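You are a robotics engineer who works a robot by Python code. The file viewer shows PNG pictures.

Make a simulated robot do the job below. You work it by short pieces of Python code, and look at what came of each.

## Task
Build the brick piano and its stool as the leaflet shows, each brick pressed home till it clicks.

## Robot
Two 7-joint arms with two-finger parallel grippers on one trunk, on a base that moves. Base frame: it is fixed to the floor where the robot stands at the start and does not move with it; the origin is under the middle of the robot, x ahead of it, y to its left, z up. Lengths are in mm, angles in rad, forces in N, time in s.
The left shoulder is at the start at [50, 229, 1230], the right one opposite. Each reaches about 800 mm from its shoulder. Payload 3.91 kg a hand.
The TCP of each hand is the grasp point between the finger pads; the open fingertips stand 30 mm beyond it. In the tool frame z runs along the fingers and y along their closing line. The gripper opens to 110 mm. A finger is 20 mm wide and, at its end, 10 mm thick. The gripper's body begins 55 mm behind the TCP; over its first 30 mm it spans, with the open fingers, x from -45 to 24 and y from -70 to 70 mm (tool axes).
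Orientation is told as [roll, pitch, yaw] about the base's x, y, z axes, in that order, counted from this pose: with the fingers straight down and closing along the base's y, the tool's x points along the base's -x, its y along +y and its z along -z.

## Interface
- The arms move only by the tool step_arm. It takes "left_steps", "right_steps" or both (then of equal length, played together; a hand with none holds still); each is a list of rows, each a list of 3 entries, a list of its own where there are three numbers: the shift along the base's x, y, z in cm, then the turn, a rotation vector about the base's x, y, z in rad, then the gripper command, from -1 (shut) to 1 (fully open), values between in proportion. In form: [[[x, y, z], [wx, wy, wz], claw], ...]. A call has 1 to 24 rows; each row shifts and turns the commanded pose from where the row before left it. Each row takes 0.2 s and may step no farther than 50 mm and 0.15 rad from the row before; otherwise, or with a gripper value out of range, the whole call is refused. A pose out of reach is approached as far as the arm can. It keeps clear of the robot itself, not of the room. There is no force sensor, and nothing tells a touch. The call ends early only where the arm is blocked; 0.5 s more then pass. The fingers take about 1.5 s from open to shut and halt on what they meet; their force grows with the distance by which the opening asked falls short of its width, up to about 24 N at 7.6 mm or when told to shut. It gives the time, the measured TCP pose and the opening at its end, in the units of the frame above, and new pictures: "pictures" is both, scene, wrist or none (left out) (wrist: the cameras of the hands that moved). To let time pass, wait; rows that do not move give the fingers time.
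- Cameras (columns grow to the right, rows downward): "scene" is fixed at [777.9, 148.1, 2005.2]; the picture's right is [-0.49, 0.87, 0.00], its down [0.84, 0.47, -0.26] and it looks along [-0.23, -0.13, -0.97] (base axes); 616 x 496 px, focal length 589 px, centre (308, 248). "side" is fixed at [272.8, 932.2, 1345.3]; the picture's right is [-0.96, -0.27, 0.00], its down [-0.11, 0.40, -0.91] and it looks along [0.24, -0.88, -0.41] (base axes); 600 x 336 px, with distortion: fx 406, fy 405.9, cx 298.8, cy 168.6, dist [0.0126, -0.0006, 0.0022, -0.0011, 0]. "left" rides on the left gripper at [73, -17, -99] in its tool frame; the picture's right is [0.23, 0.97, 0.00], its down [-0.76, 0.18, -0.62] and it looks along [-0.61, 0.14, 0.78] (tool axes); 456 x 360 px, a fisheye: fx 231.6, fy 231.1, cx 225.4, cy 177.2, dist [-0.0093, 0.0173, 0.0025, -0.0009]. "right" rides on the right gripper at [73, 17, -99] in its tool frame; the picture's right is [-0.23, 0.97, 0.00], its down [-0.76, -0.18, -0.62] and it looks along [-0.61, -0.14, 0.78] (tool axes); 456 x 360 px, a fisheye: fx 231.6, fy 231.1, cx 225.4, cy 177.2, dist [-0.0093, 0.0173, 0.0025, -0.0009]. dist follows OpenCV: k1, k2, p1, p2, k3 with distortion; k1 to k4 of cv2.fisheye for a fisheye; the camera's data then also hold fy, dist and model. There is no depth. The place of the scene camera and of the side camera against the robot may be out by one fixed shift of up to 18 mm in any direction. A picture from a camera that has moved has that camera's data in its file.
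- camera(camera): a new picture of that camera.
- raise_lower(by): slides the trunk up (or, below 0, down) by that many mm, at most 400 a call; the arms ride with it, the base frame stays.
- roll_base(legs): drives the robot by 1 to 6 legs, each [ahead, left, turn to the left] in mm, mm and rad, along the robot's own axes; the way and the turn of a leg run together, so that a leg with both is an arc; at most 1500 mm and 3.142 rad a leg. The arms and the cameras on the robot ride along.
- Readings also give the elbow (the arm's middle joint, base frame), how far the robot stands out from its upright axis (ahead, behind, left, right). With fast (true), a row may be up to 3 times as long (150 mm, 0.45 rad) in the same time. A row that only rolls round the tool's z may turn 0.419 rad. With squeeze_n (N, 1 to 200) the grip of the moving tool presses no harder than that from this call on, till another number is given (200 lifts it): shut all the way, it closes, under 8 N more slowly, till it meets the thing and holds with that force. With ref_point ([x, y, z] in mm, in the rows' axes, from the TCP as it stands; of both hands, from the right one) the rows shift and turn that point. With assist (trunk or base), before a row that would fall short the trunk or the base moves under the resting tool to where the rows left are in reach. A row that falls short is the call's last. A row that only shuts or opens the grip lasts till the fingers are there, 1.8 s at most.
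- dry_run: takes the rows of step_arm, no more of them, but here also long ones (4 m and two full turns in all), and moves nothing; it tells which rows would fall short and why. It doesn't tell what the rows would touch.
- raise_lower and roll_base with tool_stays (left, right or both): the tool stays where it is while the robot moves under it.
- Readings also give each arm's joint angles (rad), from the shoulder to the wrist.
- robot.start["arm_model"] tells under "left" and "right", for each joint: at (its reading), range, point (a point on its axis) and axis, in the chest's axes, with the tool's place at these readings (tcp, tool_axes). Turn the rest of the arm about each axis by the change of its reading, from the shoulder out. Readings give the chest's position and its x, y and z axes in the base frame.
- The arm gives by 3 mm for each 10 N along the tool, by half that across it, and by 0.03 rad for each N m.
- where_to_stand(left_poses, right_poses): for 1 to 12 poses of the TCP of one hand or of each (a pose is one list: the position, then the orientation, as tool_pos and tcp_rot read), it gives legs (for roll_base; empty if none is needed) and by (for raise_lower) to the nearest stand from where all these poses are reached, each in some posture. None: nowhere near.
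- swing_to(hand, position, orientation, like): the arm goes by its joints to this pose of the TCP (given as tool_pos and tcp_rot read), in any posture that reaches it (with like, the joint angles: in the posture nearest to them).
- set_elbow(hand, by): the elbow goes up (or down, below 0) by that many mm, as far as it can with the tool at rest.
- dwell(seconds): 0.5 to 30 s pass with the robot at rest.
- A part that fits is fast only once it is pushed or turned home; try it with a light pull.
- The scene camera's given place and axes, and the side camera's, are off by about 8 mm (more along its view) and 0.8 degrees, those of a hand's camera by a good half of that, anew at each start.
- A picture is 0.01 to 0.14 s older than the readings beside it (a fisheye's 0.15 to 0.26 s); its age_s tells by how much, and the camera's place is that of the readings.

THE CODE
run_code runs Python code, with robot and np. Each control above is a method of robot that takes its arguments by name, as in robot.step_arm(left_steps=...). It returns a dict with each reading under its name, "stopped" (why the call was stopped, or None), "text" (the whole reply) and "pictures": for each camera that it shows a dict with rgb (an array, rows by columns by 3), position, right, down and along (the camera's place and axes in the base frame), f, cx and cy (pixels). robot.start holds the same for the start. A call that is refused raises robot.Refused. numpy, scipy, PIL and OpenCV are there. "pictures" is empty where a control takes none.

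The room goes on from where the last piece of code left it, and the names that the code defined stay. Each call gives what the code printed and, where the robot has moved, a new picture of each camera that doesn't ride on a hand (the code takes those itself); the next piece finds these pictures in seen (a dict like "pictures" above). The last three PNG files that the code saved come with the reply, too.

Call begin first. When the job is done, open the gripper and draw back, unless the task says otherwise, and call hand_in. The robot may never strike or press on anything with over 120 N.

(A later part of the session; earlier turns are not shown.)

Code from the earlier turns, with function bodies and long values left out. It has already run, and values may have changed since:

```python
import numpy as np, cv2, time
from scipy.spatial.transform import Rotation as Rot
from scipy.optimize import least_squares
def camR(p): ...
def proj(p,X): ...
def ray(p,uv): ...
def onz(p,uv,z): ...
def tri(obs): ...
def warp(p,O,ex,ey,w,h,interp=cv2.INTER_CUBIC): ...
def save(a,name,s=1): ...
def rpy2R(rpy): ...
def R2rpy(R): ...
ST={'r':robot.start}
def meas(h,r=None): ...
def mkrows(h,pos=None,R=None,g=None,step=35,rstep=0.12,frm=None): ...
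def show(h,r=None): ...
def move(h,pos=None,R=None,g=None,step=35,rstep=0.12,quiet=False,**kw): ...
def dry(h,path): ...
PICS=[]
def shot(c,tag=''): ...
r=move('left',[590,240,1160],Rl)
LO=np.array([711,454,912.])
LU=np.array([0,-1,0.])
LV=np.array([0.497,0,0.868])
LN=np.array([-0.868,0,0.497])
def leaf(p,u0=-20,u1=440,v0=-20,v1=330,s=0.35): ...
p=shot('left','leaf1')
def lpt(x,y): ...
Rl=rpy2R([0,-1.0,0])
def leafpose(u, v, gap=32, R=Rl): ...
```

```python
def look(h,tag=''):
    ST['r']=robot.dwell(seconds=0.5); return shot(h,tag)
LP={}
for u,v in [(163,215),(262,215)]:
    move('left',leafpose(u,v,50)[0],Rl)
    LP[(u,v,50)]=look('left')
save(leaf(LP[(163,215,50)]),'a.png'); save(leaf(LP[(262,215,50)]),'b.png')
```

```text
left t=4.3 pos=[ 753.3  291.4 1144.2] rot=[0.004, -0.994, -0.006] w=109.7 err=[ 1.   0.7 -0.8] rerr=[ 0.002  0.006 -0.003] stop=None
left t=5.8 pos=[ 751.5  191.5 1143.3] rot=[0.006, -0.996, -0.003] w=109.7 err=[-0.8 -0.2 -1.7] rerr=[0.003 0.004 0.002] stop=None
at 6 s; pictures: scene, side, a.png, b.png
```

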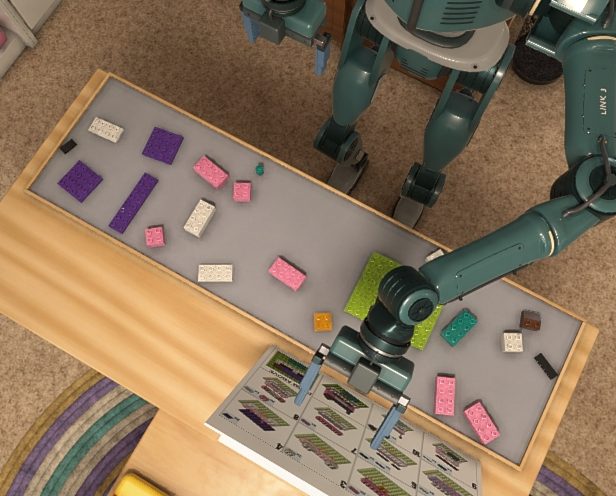

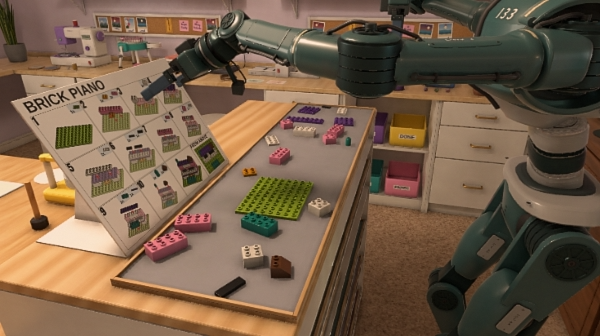

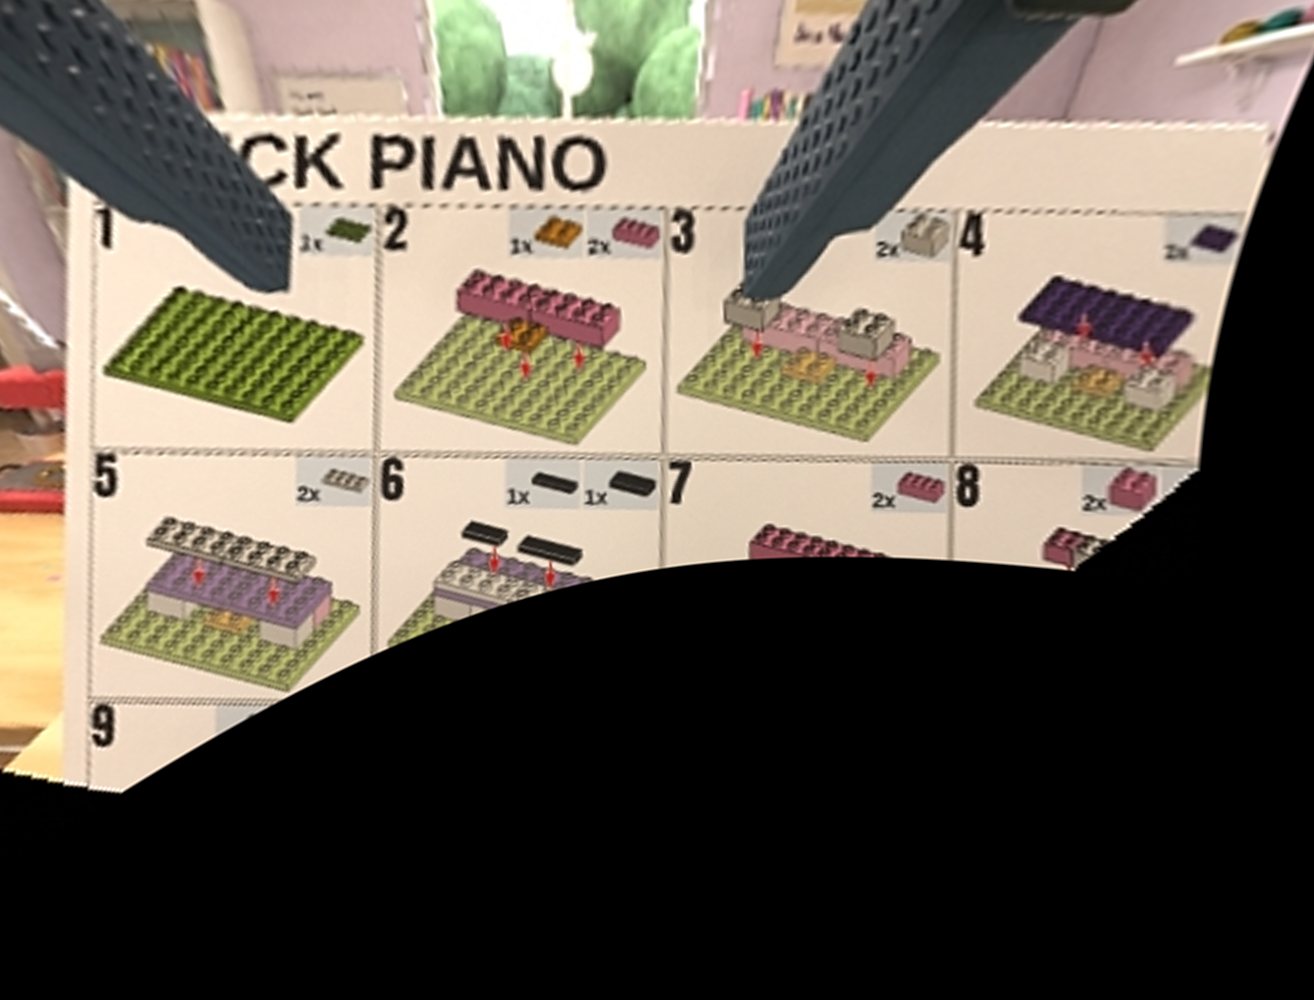

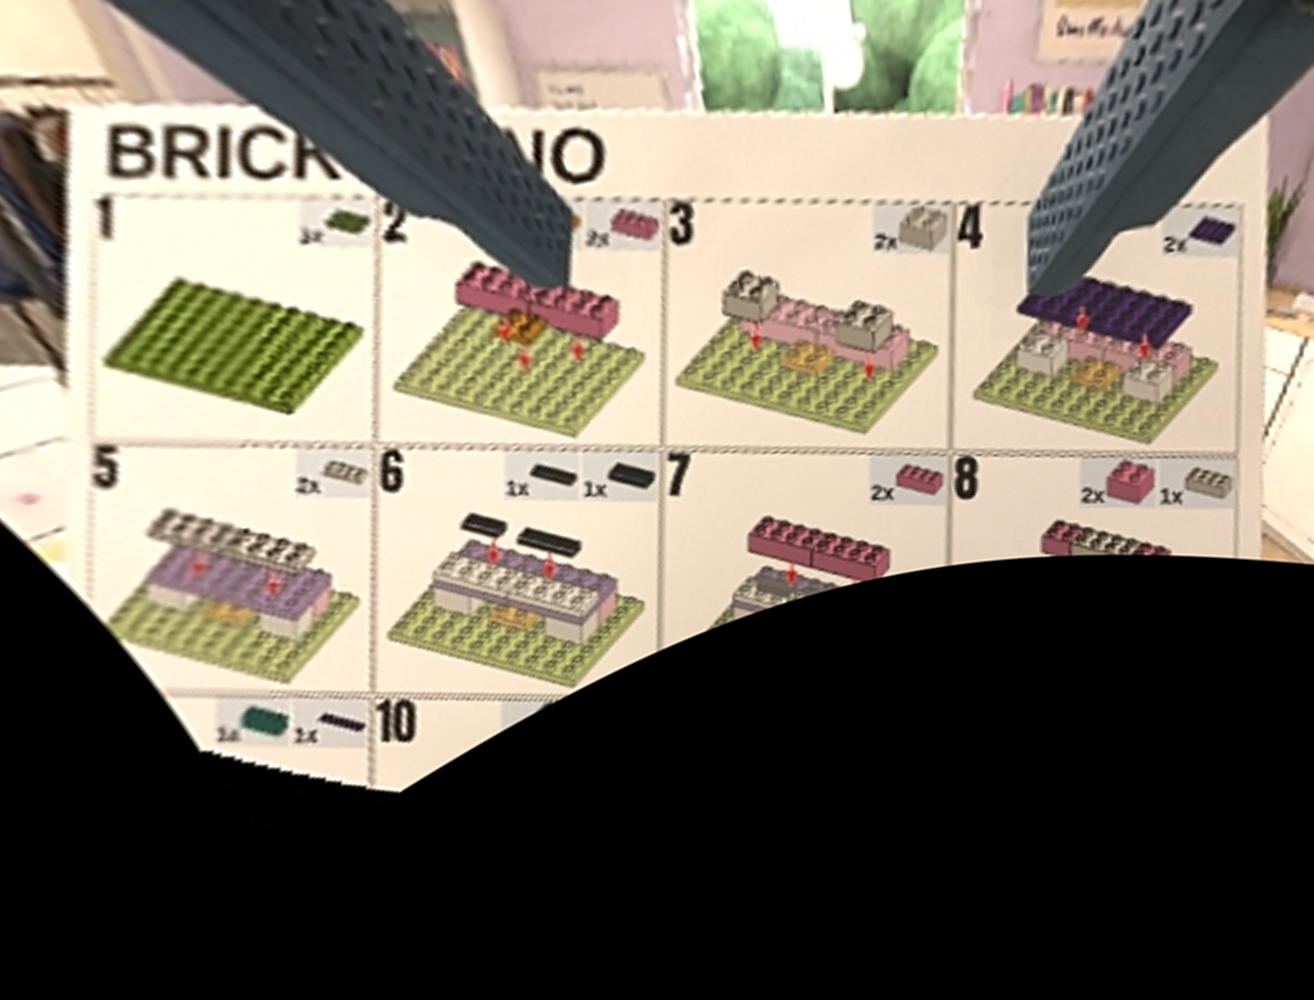

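```python
for u,v in [(361,215),(262,215),(163,215),(64,129),(163,129),(262,129),(361,129)]:
    move('left',leafpose(u,v,22)[0],Rl)
    LP[(u,v)]=look('left')
def panel(u,v,s=0.16,key=None): return leaf(LP[key or (u,v)],u-52,u+52,v-50,v+46,s)
save(np.hstack([panel(163,215),panel(262,215)]),'a.png')
save(np.hstack([panel(361,215),panel(64,129)]),'b.png')
save(np.hstack([panel(163,129),panel(262,129)]),'c.png')
```

```text
left t=7.4 pos=[ 779.2   96.8 1138.6] rot=[0.004, -0.996, -0.003] w=109.7 err=[-2.   1.5 -0.5] rerr=[0.002 0.004 0.   ] stop=None
left t=9.0 pos=[ 780.5  195.6 1138.3] rot=[0.004, -0.996, -0.005] w=109.7 err=[-0.7  1.3 -0.8] rerr=[ 0.002  0.004 -0.002] stop=None
left t=10.5 pos=[ 781.4  292.9 1138. ] rot=[0.002, -0.996, -0.003] w=109.7 err=[ 0.2 -0.4 -1.1] rerr=[ 0.001  0.004 -0.001] stop=None
left t=12.2 pos=[ 738.6  393.9 1062.8] rot=[0.003, -0.999, -0.005] w=109.7 err=[ 0.2  1.6 -1.7] rerr=[ 0.002  0.001 -0.002] stop=None
left t=13.7 pos=[ 738.3  294.5 1063. ] rot=[0.007, -0.998, -0.002] w=109.7 err=[-0.1  1.2 -1.5] rerr=[0.004 0.002 0.004] stop=None
left t=15.2 pos=[ 738.1  194.2 1064.2] rot=[0.007, -0.998, -0.004] w=109.7 err=[-0.3 -0.1 -0.3] rerr=[0.004 0.002 0.002] stop=None
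left t=16.7 pos=[ 737.5   95.4 1062.8] rot=[0.007, -0.998, -0.004] w=109.7 err=[-0.9  0.1 -1.7] rerr=[0.004 0.002 0.002] stop=None
at 17 s; pictures: scene, side, a.png, b.png, c.png
```

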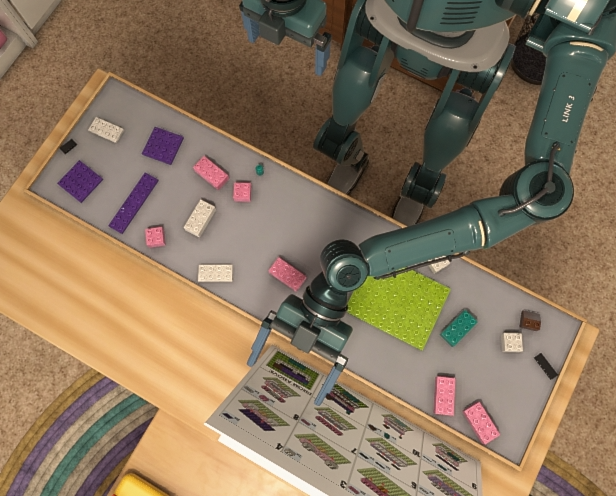

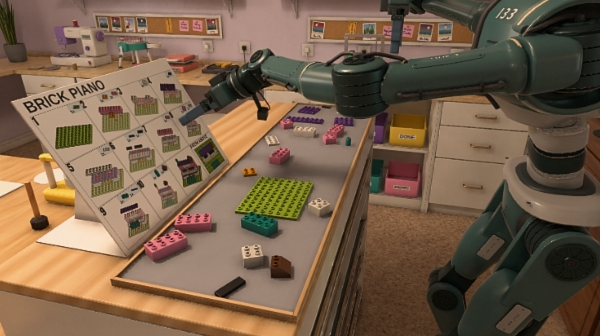

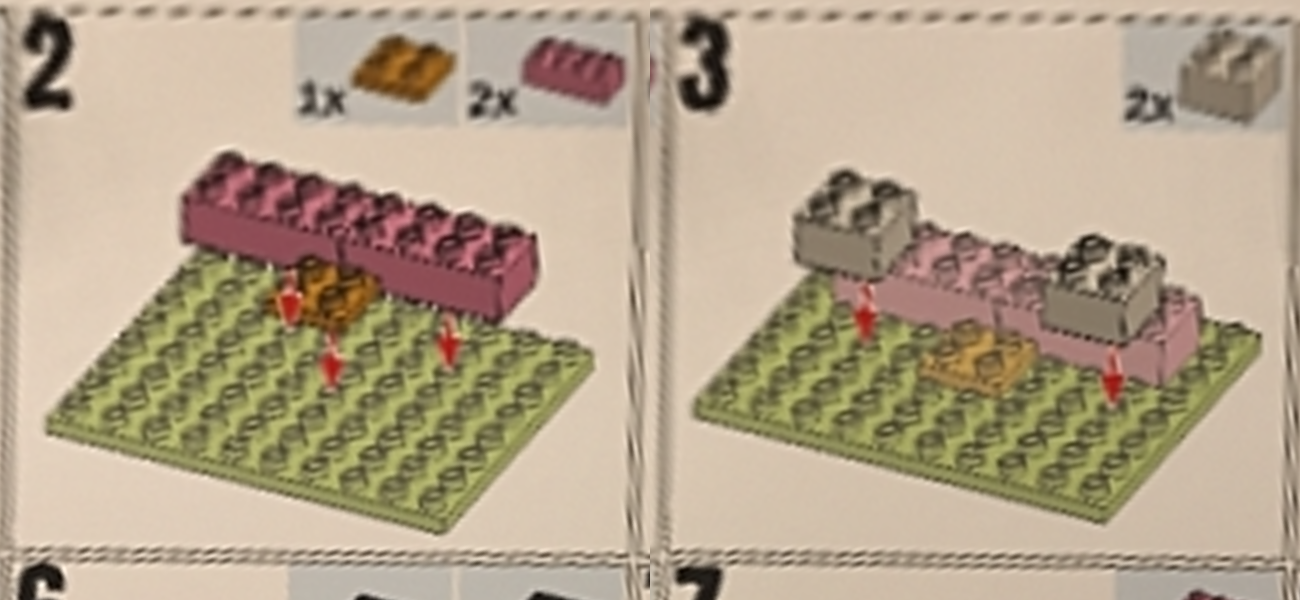

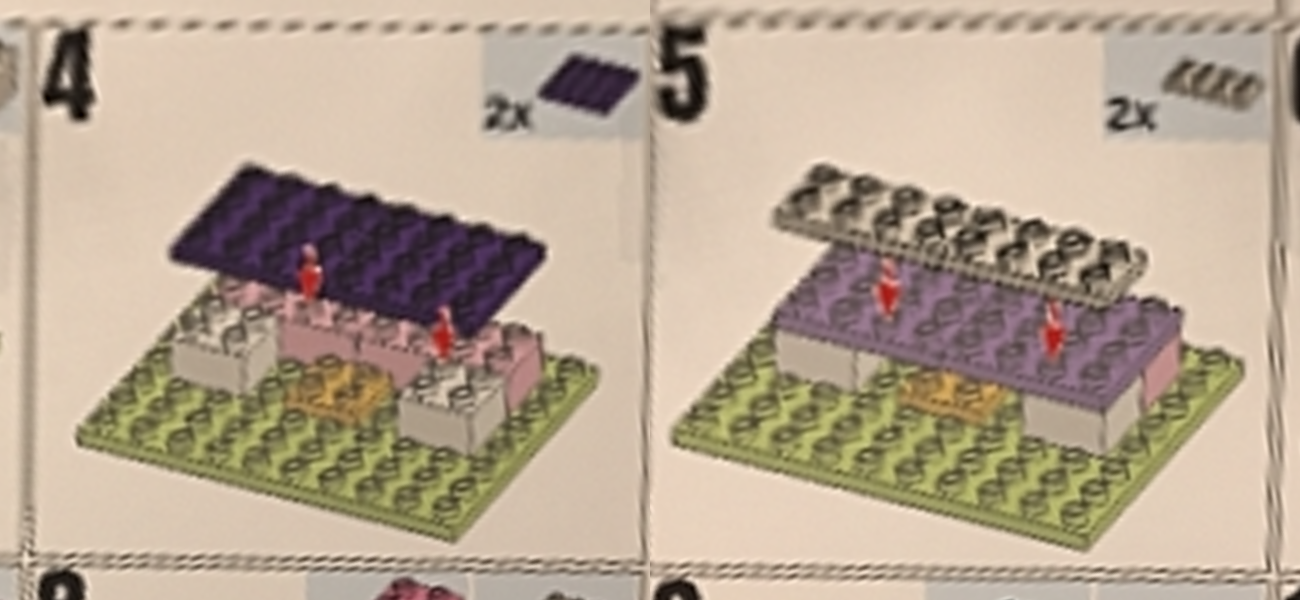

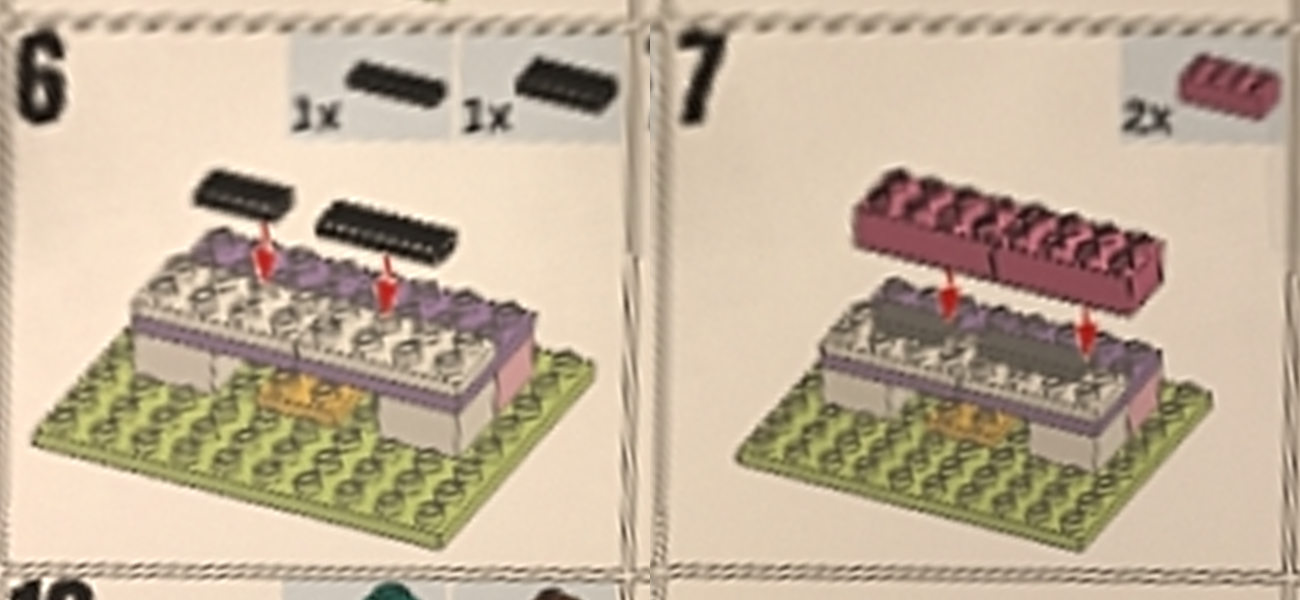

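```python
Rl2=rpy2R([0,-0.85,0])
for u,v in [(361,43),(262,43),(163,43),(64,43)]:
    P=leafpose(u,v+4,24,Rl2)[0]; print(P, (P+Rl2@np.array([73,-17,-99.])).round())
    move('left',P,Rl2)
    LP[(u,v)]=look('left')
save(np.hstack([panel(361,129),panel(64,43)]),'a.png')
save(np.hstack([panel(163,43),panel(361,43)]),'b.png')
save(panel(262,43,0.1),'c.png')
```

```text
[699.81015301  94.89840348 999.90926211] [ 577.   78. 1010.]
left t=18.1 pos=[699.3  96.1 999.5] rot=[0.002, -0.851, -0.003] w=109.7 err=[-0.5  1.2 -0.4] rerr=[ 0.001 -0.001 -0.001] stop=None
[699.81015301 193.89840348 999.90926211] [ 577.  177. 1010.]
left t=19.7 pos=[699.  195.2 998.1] rot=[0.0, -0.851, -0.003] w=109.7 err=[-0.8  1.3 -1.8] rerr=[-0.    -0.001 -0.003] stop=None
[699.81015301 292.89840348 999.90926211] [ 577.  276. 1010.]
left t=21.2 pos=[700.  296.6 998.7] rot=[0.002, -0.851, -0.003] w=109.7 err=[ 0.2  3.7 -1.2] rerr=[ 0.001 -0.001 -0.001] stop=None
[699.81015301 391.89840348 999.90926211] [ 577.  375. 1010.]
left t=22.7 pos=[700.  392.8 998.5] rot=[0.002, -0.851, -0.004] w=109.7 err=[ 0.2  0.9 -1.4] rerr=[ 0.001 -0.001 -0.002] stop=None
at 23 s; pictures: scene, side, a.png, b.png, c.png
```

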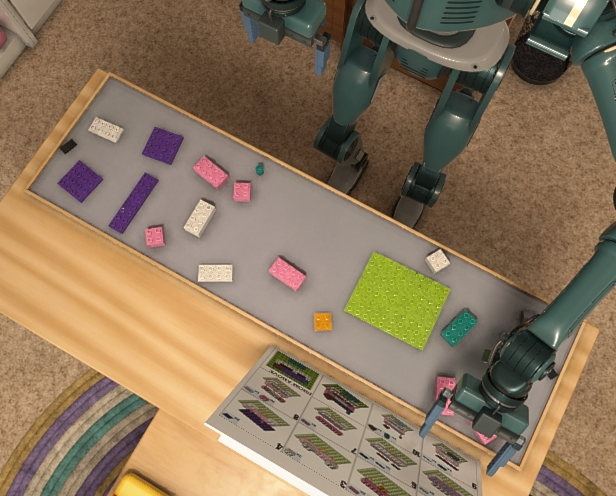

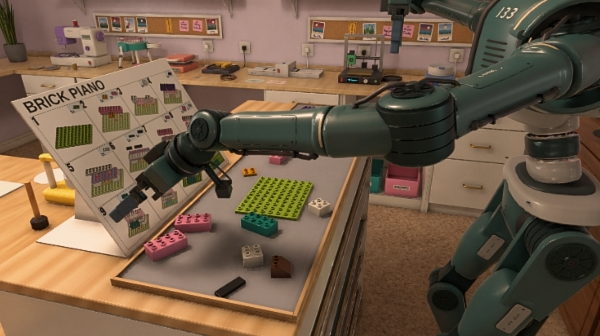

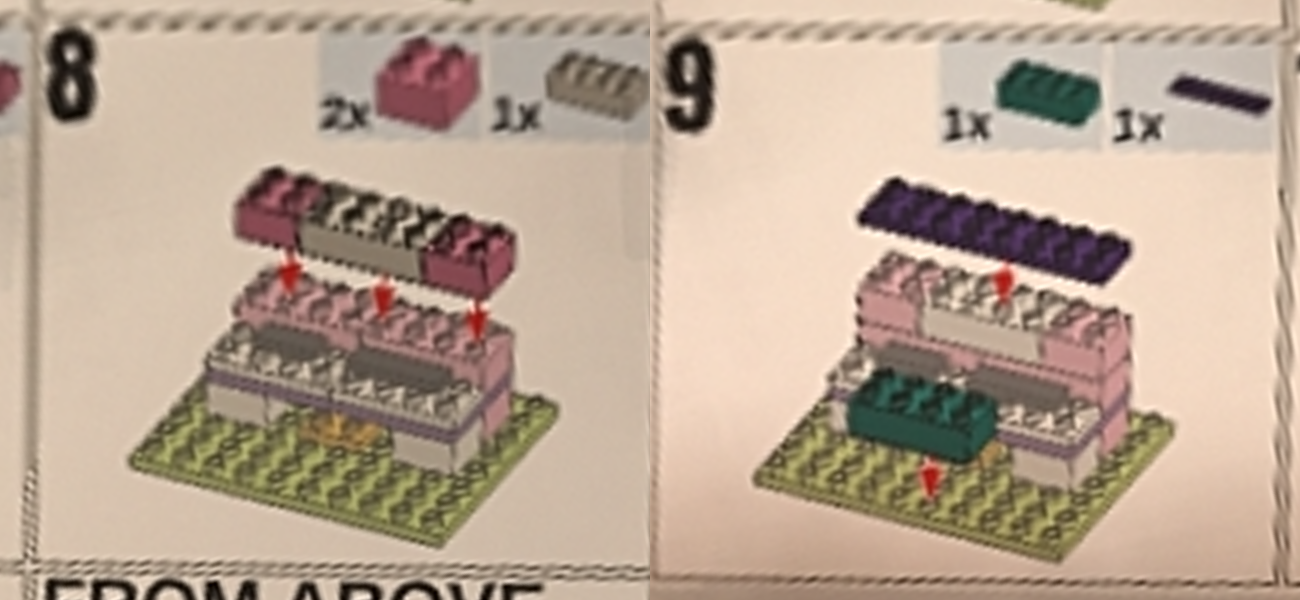

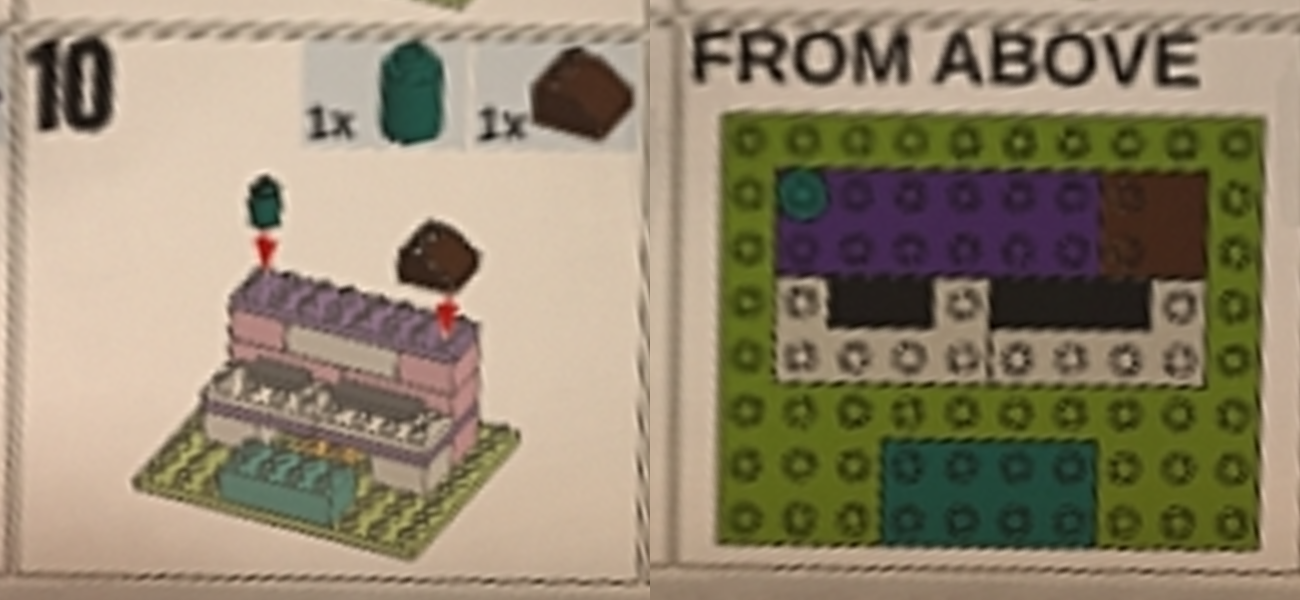

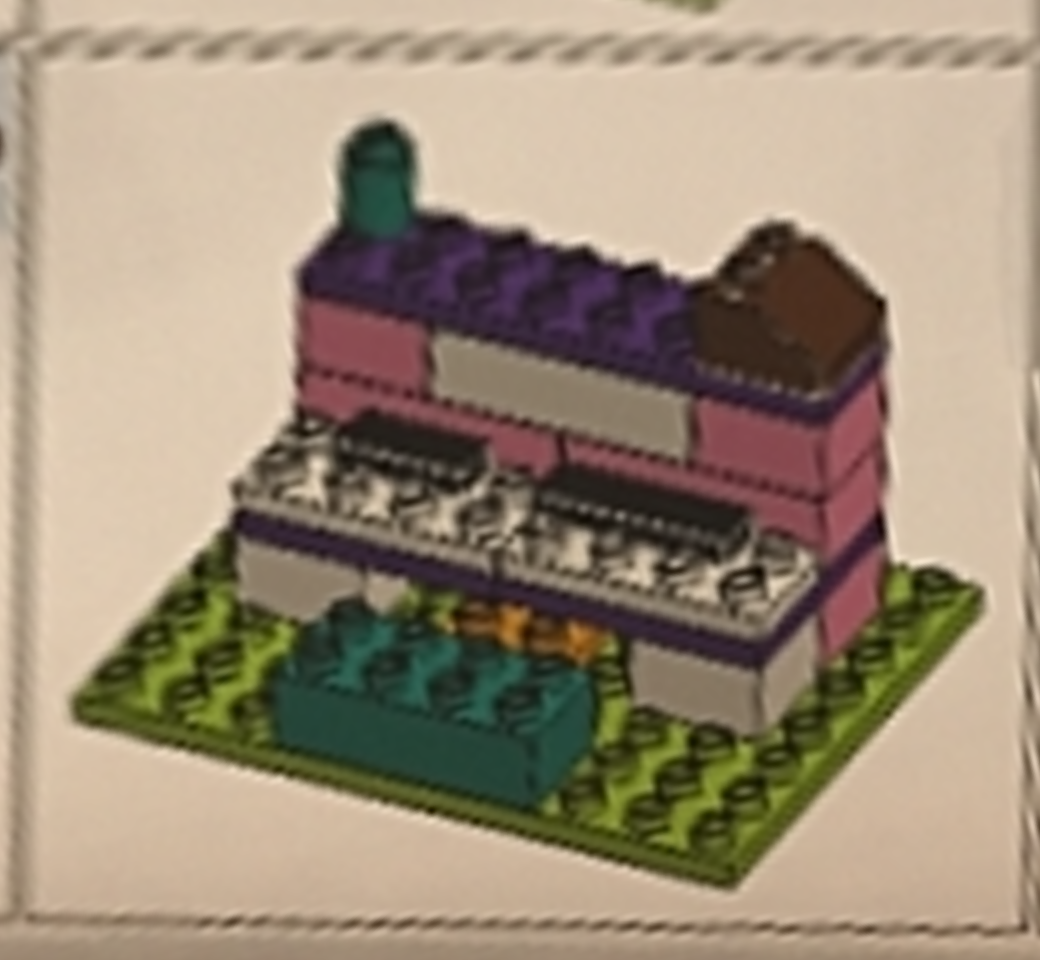

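```python
import pickle
move('left',[600,330,1090],Rl2)
move('left',[535,200,1030],rpy2R([0,0,0]))
p=look('left','plate'); save(p['rgb'][::-1,::-1],'a.png',3)
move('left',[540,200,975],rpy2R([0,0,0]))
p=look('left','plate'); save(p['rgb'][::-1,::-1],'b.png',3)
print(ST['r']['text'])
```

```text
left t=24.6 pos=[ 599.3  332.4 1089.2] rot=[0.004, -0.851, -0.003] w=109.7 err=[-0.7  2.4 -0.8] rerr=[ 0.003 -0.001  0.   ] stop=None
left t=26.7 pos=[ 535.4  200.2 1028.4] rot=[-0.001, 0.002, 0.002] w=109.7 err=[ 0.4  0.2 -1.6] rerr=[-0.001  0.002  0.002] stop=None
left t=27.9 pos=[540.3 201.5 972.3] rot=[-0.003, 0.002, 0.002] w=109.7 err=[ 0.3  1.5 -2.7] rerr=[-0.003  0.002  0.002] stop=None
time: 28.4
left_tool_pos: [539.6, 200.7, 973.5]
left_tcp_rot: [-0.003, 0.001, 0.002]
left_gripper_width: 109.7
left_joint angles: [1.384, 0.623, -1.491, 1.386, -1.714, 1.513, -2.377]
left_elbow: [307.2, 391.3, 1183.4]
right_tool_pos: [323.3, -143.8, 1208.1]
right_tcp_rot: [0.001, -0.001, -0.001]
right_gripper_width: 110.1
right_joint angles: [1.81, 0.735, -1.216, 2.128, 2.014, -1.895, 1.501]
right_elbow: [284.6, -423.2, 1292.2]
trunk travel left (down, up): [-450.0, 53.0]
robot x, y, heading: [3.5, 0.5, -0.001]
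stands out: [588.0, 295.0, 459.0, 490.0]
chest position: [0.2, 1.0, 1230.5]
chest axes: [[1.0, 0.0, 0.0], [0.0, 1.0, 0.0], [0.0, 0.0, 1.0]]
at 28 s; pictures: scene, side, a.png, b.png
```

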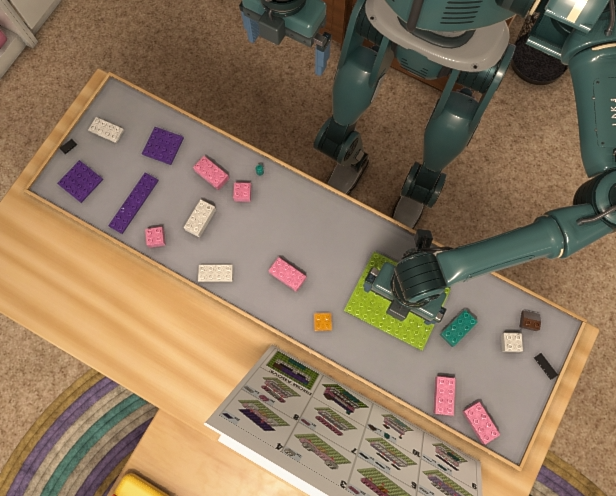

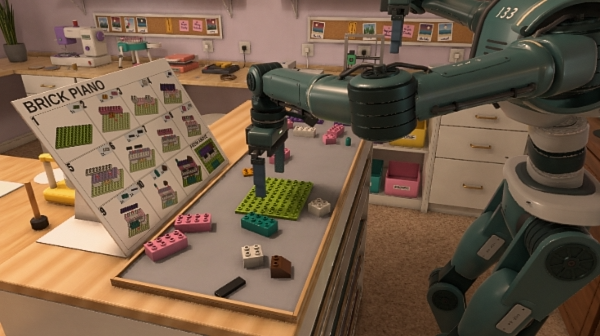

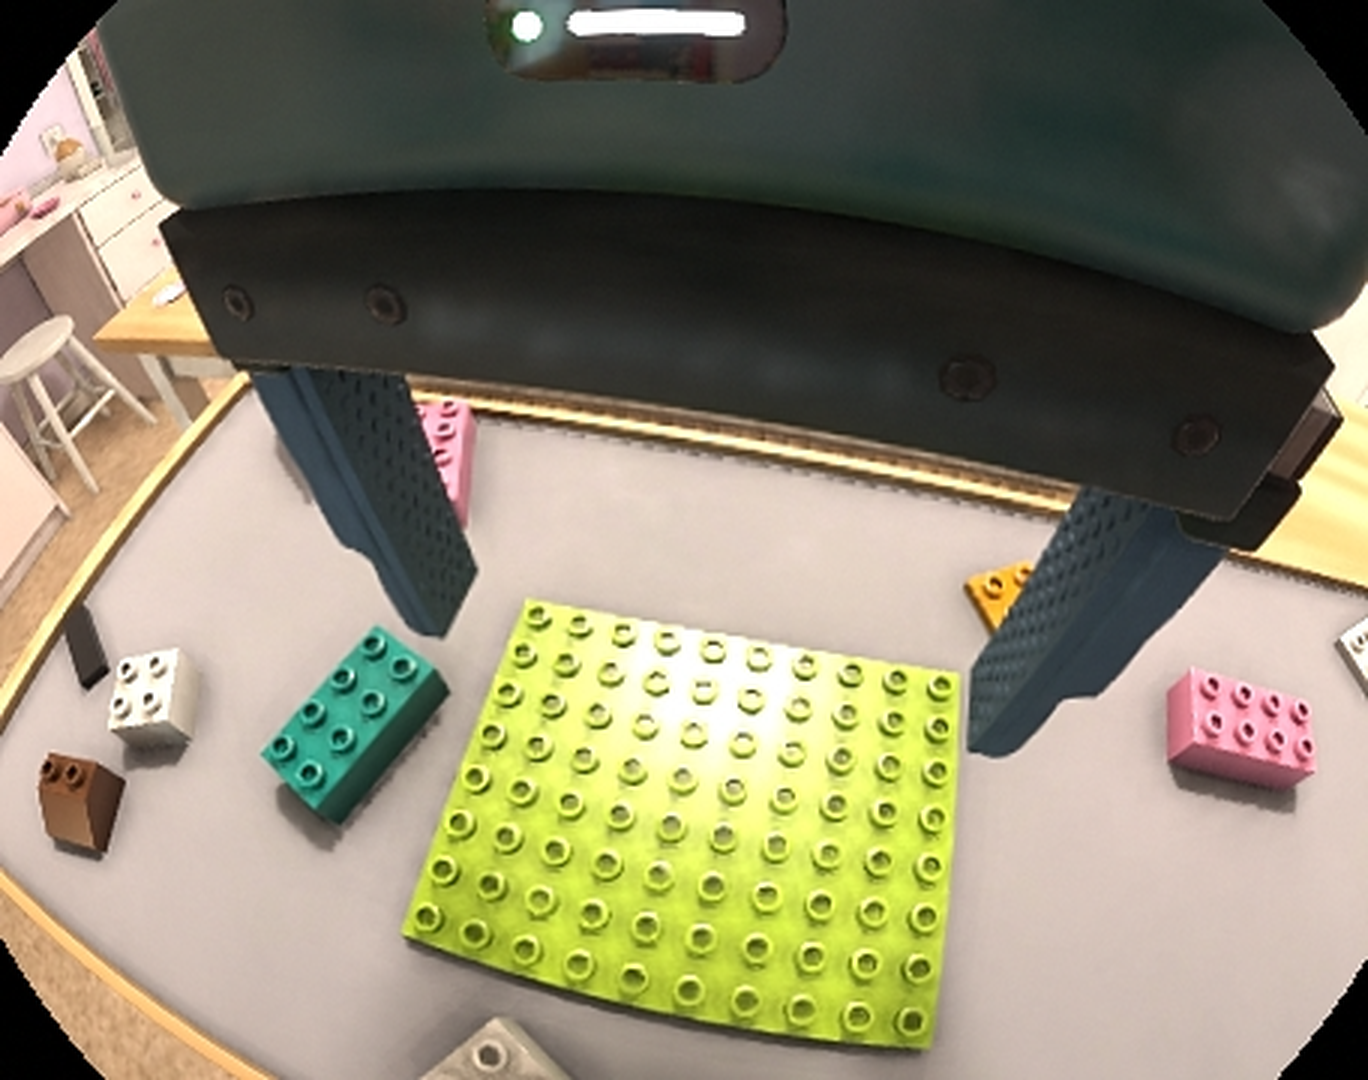

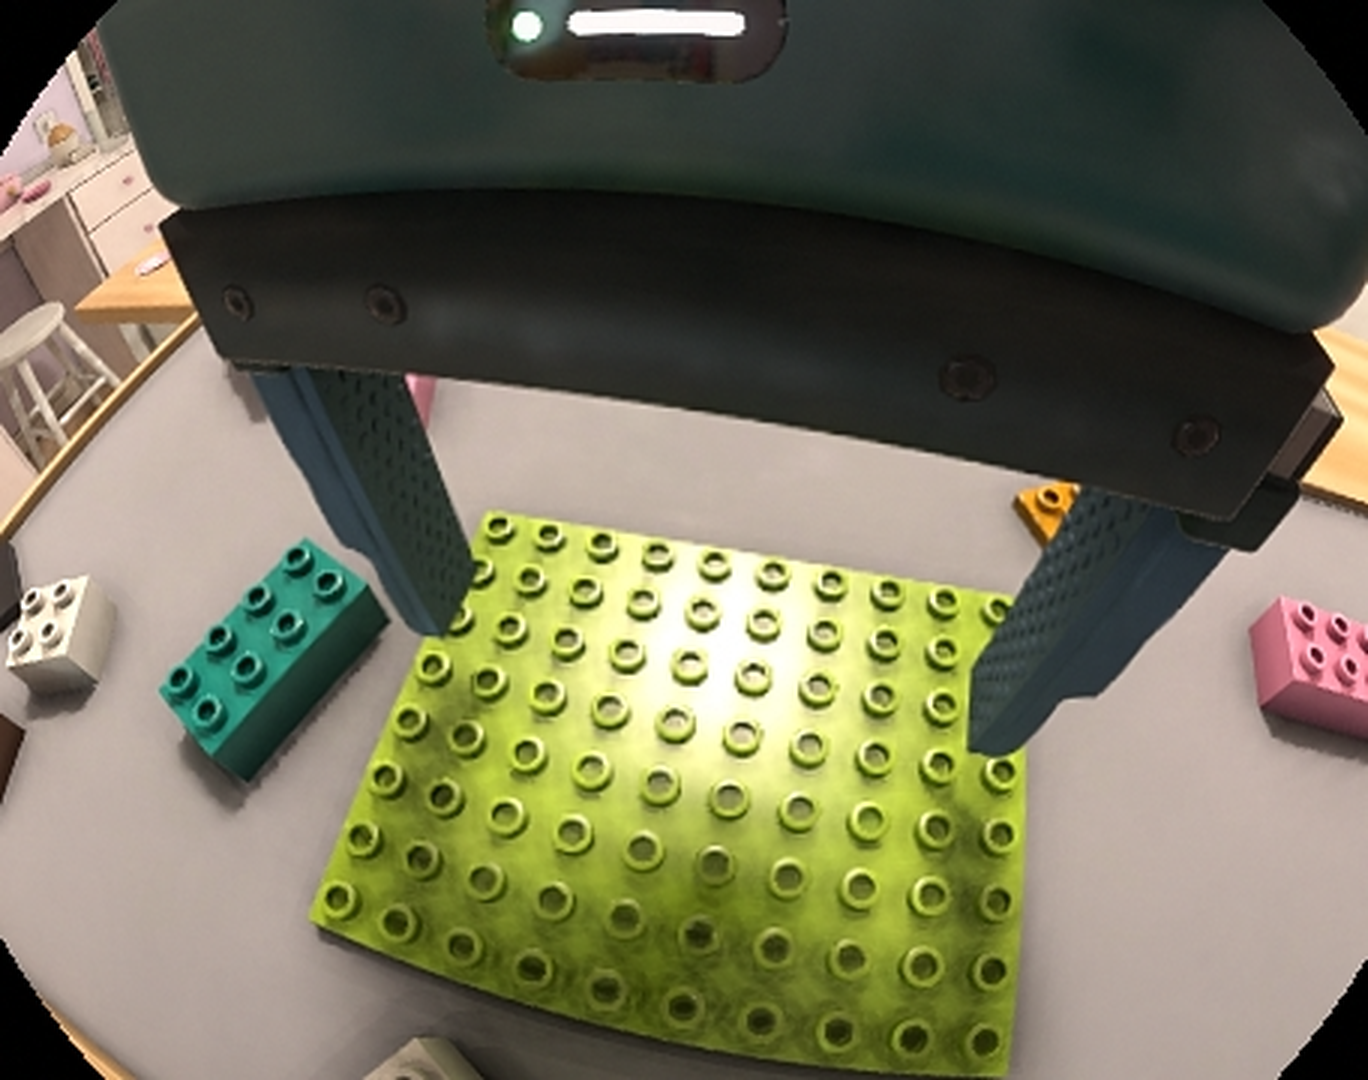

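```python
Y=lambda a: rpy2R([0,0,a])
poses=[([540,200,1000],Y(-0.6)),([540,200,1000],Y(0.0)),([535,200,990],rpy2R([0.25,0,0])),([535,200,990],rpy2R([-0.25,0,0])),([550,200,990],rpy2R([0,-0.3,0])),([530,200,1000],rpy2R([0,0.25,0])),
([535,205,985],Y(0.8)),([528,210,980],Y(np.pi/2)),([528,215,1040],Y(np.pi/2)),([528,215,1000],rpy2R([0,-0.3,np.pi/2])),([528,210,1000],rpy2R([0.25,0,np.pi/2])),([520,205,990],Y(2.35)),([515,195,985],Y(np.pi)),([510,195,1030],Y(np.pi)),([520,190,1000],Y(3.9))]
print(dry('left',poses))
CAL=[PICS[-2],PICS[-1]]
for P,R in poses:
    move('left',P,R); CAL.append(look('left','cal'))
print(ST['r']['left_joint angles'])
save(np.vstack([np.hstack([CAL[i*4+j+1]['rgb'][:230] for j in range(4)]) for i in range(4)]),'a.png')
```

```text
every row is in reach
left t=29.8 pos=[539.1 200.7 998.5] rot=[-0.003, -0.002, -0.603] w=109.7 err=[-0.9  0.7 -1.5] rerr=[-0.004  0.    -0.003] stop=None
left t=31.7 pos=[ 539.4  202.  1000.3] rot=[-0.003, 0.002, 0.002] w=109.7 err=[-0.6  2.   0.3] rerr=[-0.003  0.002  0.002] stop=None
left t=33.2 pos=[534.5 201.8 990.1] rot=[0.256, -0.003, 0.001] w=109.7 err=[-0.5  1.8  0.1] rerr=[ 0.006 -0.003  0.001] stop=None
left t=35.1 pos=[533.8 202.7 988.1] rot=[-0.257, -0.001, 0.001] w=109.7 err=[-1.2  2.7 -1.9] rerr=[-0.007 -0.001  0.001] stop=None
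left t=36.7 pos=[550.7 201.5 989.3] rot=[-0.003, -0.296, -0.004] w=109.7 err=[ 0.7  1.5 -0.7] rerr=[-0.003  0.004 -0.005] stop=None
left t=38.6 pos=[529.8 201.2 999.1] rot=[-0.003, 0.253, 0.0] w=109.7 err=[-0.2  1.2 -0.9] rerr=[-0.003  0.003  0.001] stop=None
left t=40.8 pos=[534.1 205.  983.7] rot=[-0.001, 0.001, 0.805] w=109.7 err=[-0.9  0.  -1.3] rerr=[-0.001 -0.     0.005] stop=None
left t=43.0 pos=[527.5 210.5 980.3] rot=[0.0, -0.002, 1.573] w=109.7 err=[-0.5  0.5  0.3] rerr=[0.002 0.    0.002] stop=None
left t=44.3 pos=[ 525.8  215.3 1040.4] rot=[-0.002, -0.002, 1.571] w=109.7 err=[-2.2  0.3  0.4] rerr=[ 0.002 -0.002  0.   ] stop=None
left t=45.9 pos=[528.1 217.1 999.4] rot=[-0.002, -0.301, 1.57] w=109.7 err=[ 0.1  2.1 -0.6] rerr=[ 0.001 -0.002 -0.001] stop=None
left t=47.5 pos=[528.  211.6 999.9] rot=[0.249, 0.003, 1.569] w=109.7 err=[ 0.   1.6 -0.1] rerr=[-0.003 -0.001 -0.002] stop=None
left t=50.0 pos=[518.3 206.2 989.1] rot=[0.002, 0.0, 2.347] w=109.7 err=[-1.7  1.2 -0.9] rerr=[-0.001  0.001 -0.003] stop=None
left t=52.3 pos=[513.2 197.8 986.2] rot=[0.002, 0.001, 3.141] w=109.7 err=[-1.8  2.8  1.2] rerr=[-0.002 -0.001 -0.001] stop=None
left t=53.5 pos=[ 509.8  197.1 1029.9] rot=[0.002, 0.003, 3.14] w=109.7 err=[-0.2  2.1 -0.1] rerr=[-0.002 -0.003 -0.002] stop=None
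left t=55.9 pos=[520.1 192.7 999.6] rot=[0.002, -0.004, -2.381] w=109.7 err=[ 0.1  2.7 -0.4] rerr=[-0.004  0.002  0.002] stop=None
[1.347, 0.648, -1.374, 1.499, -1.751, 1.618, 1.587]
at 56 s; pictures: scene, side, a.png
```

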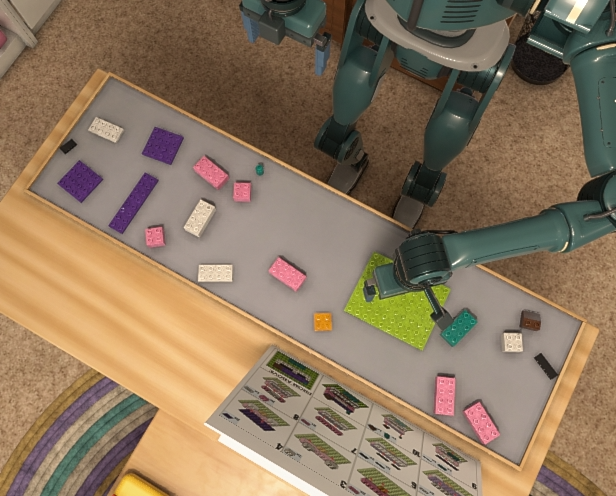

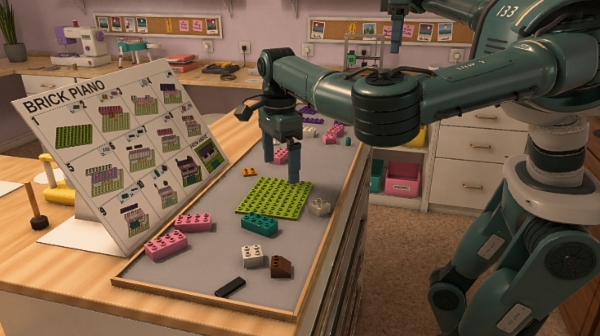

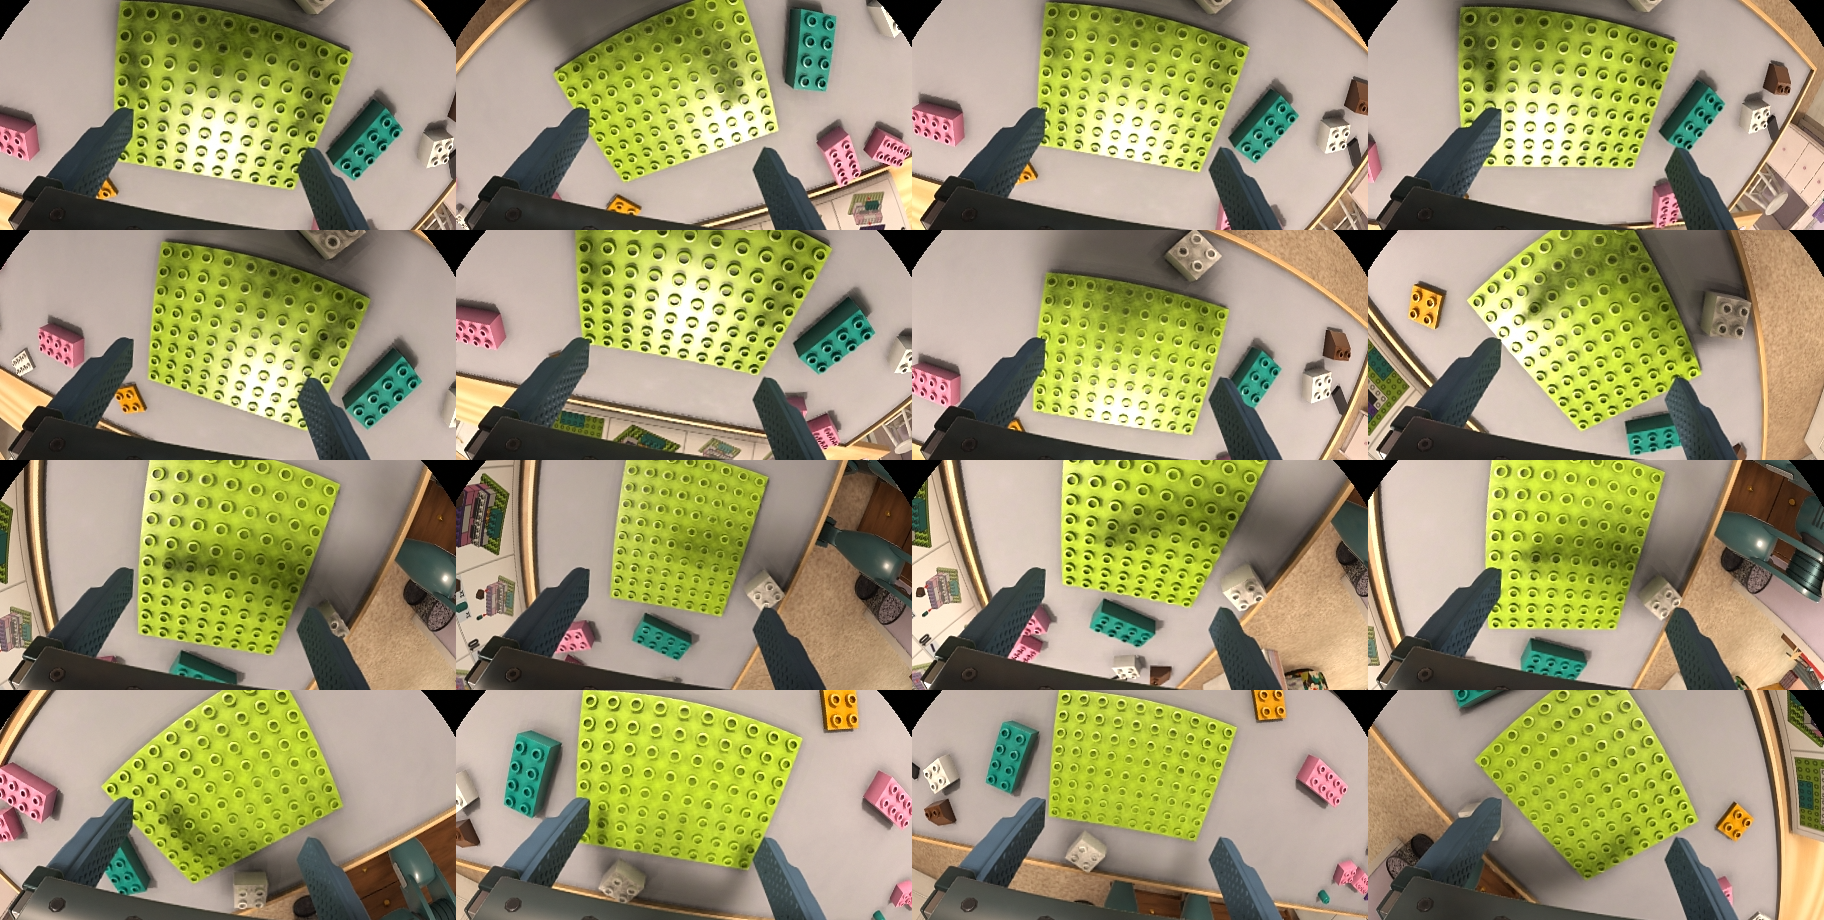

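```python
def fl(x,y,s=3): return np.array([455-((x+.5)/s-.5),359-((y+.5)/s-.5)])
PIT=16.0
def studxy(c,r): return np.array([(3.5-r)*PIT,(4.5-c)*PIT,0.])   # plate frame: x away from the robot, y left
def Rz(a): return Rot.from_euler('z',a).as_matrix()
obs=[((0,0),(499,526)),((8,0),(944,602)),((0,7),(338,901)),((9,7),(985,1042)),((4,3),(676,722)),((9,4),(998,835))]
p=CAL[1]
def res(x): return np.concatenate([proj(p,x[:3]+Rz(x[3])@studxy(*cr))-fl(*uv) for cr,uv in obs])
s=least_squares(res,[525,195,915,0]); print(s.x,s.fun.round(2))
B0=s.x.copy()
def top(p,c,yaw,hx=80,hy=95,s=0.15):
    R=Rz(yaw); return warp(p,np.asarray(c)+R@np.array([hx,hy,0]),-R[:,1]*s,-R[:,0]*s,int(2*hy/s),int(2*hx/s))
save(top(CAL[1],B0[:3],B0[3]),'a.png'); save(top(CAL[9],B0[:3],B0[3]),'b.png'); save(top(CAL[14],B0[:3],B0[3]),'c.png')
```

```text
[5.22020378e+02 1.94188776e+02 9.20311611e+02 2.27830833e-02] [ 0.35 -0.2   0.21 -0.04 -0.18  0.44  0.1   0.11  0.14 -0.14 -0.66 -0.19]
at 56 s; pictures: a.png, b.png, c.png
```

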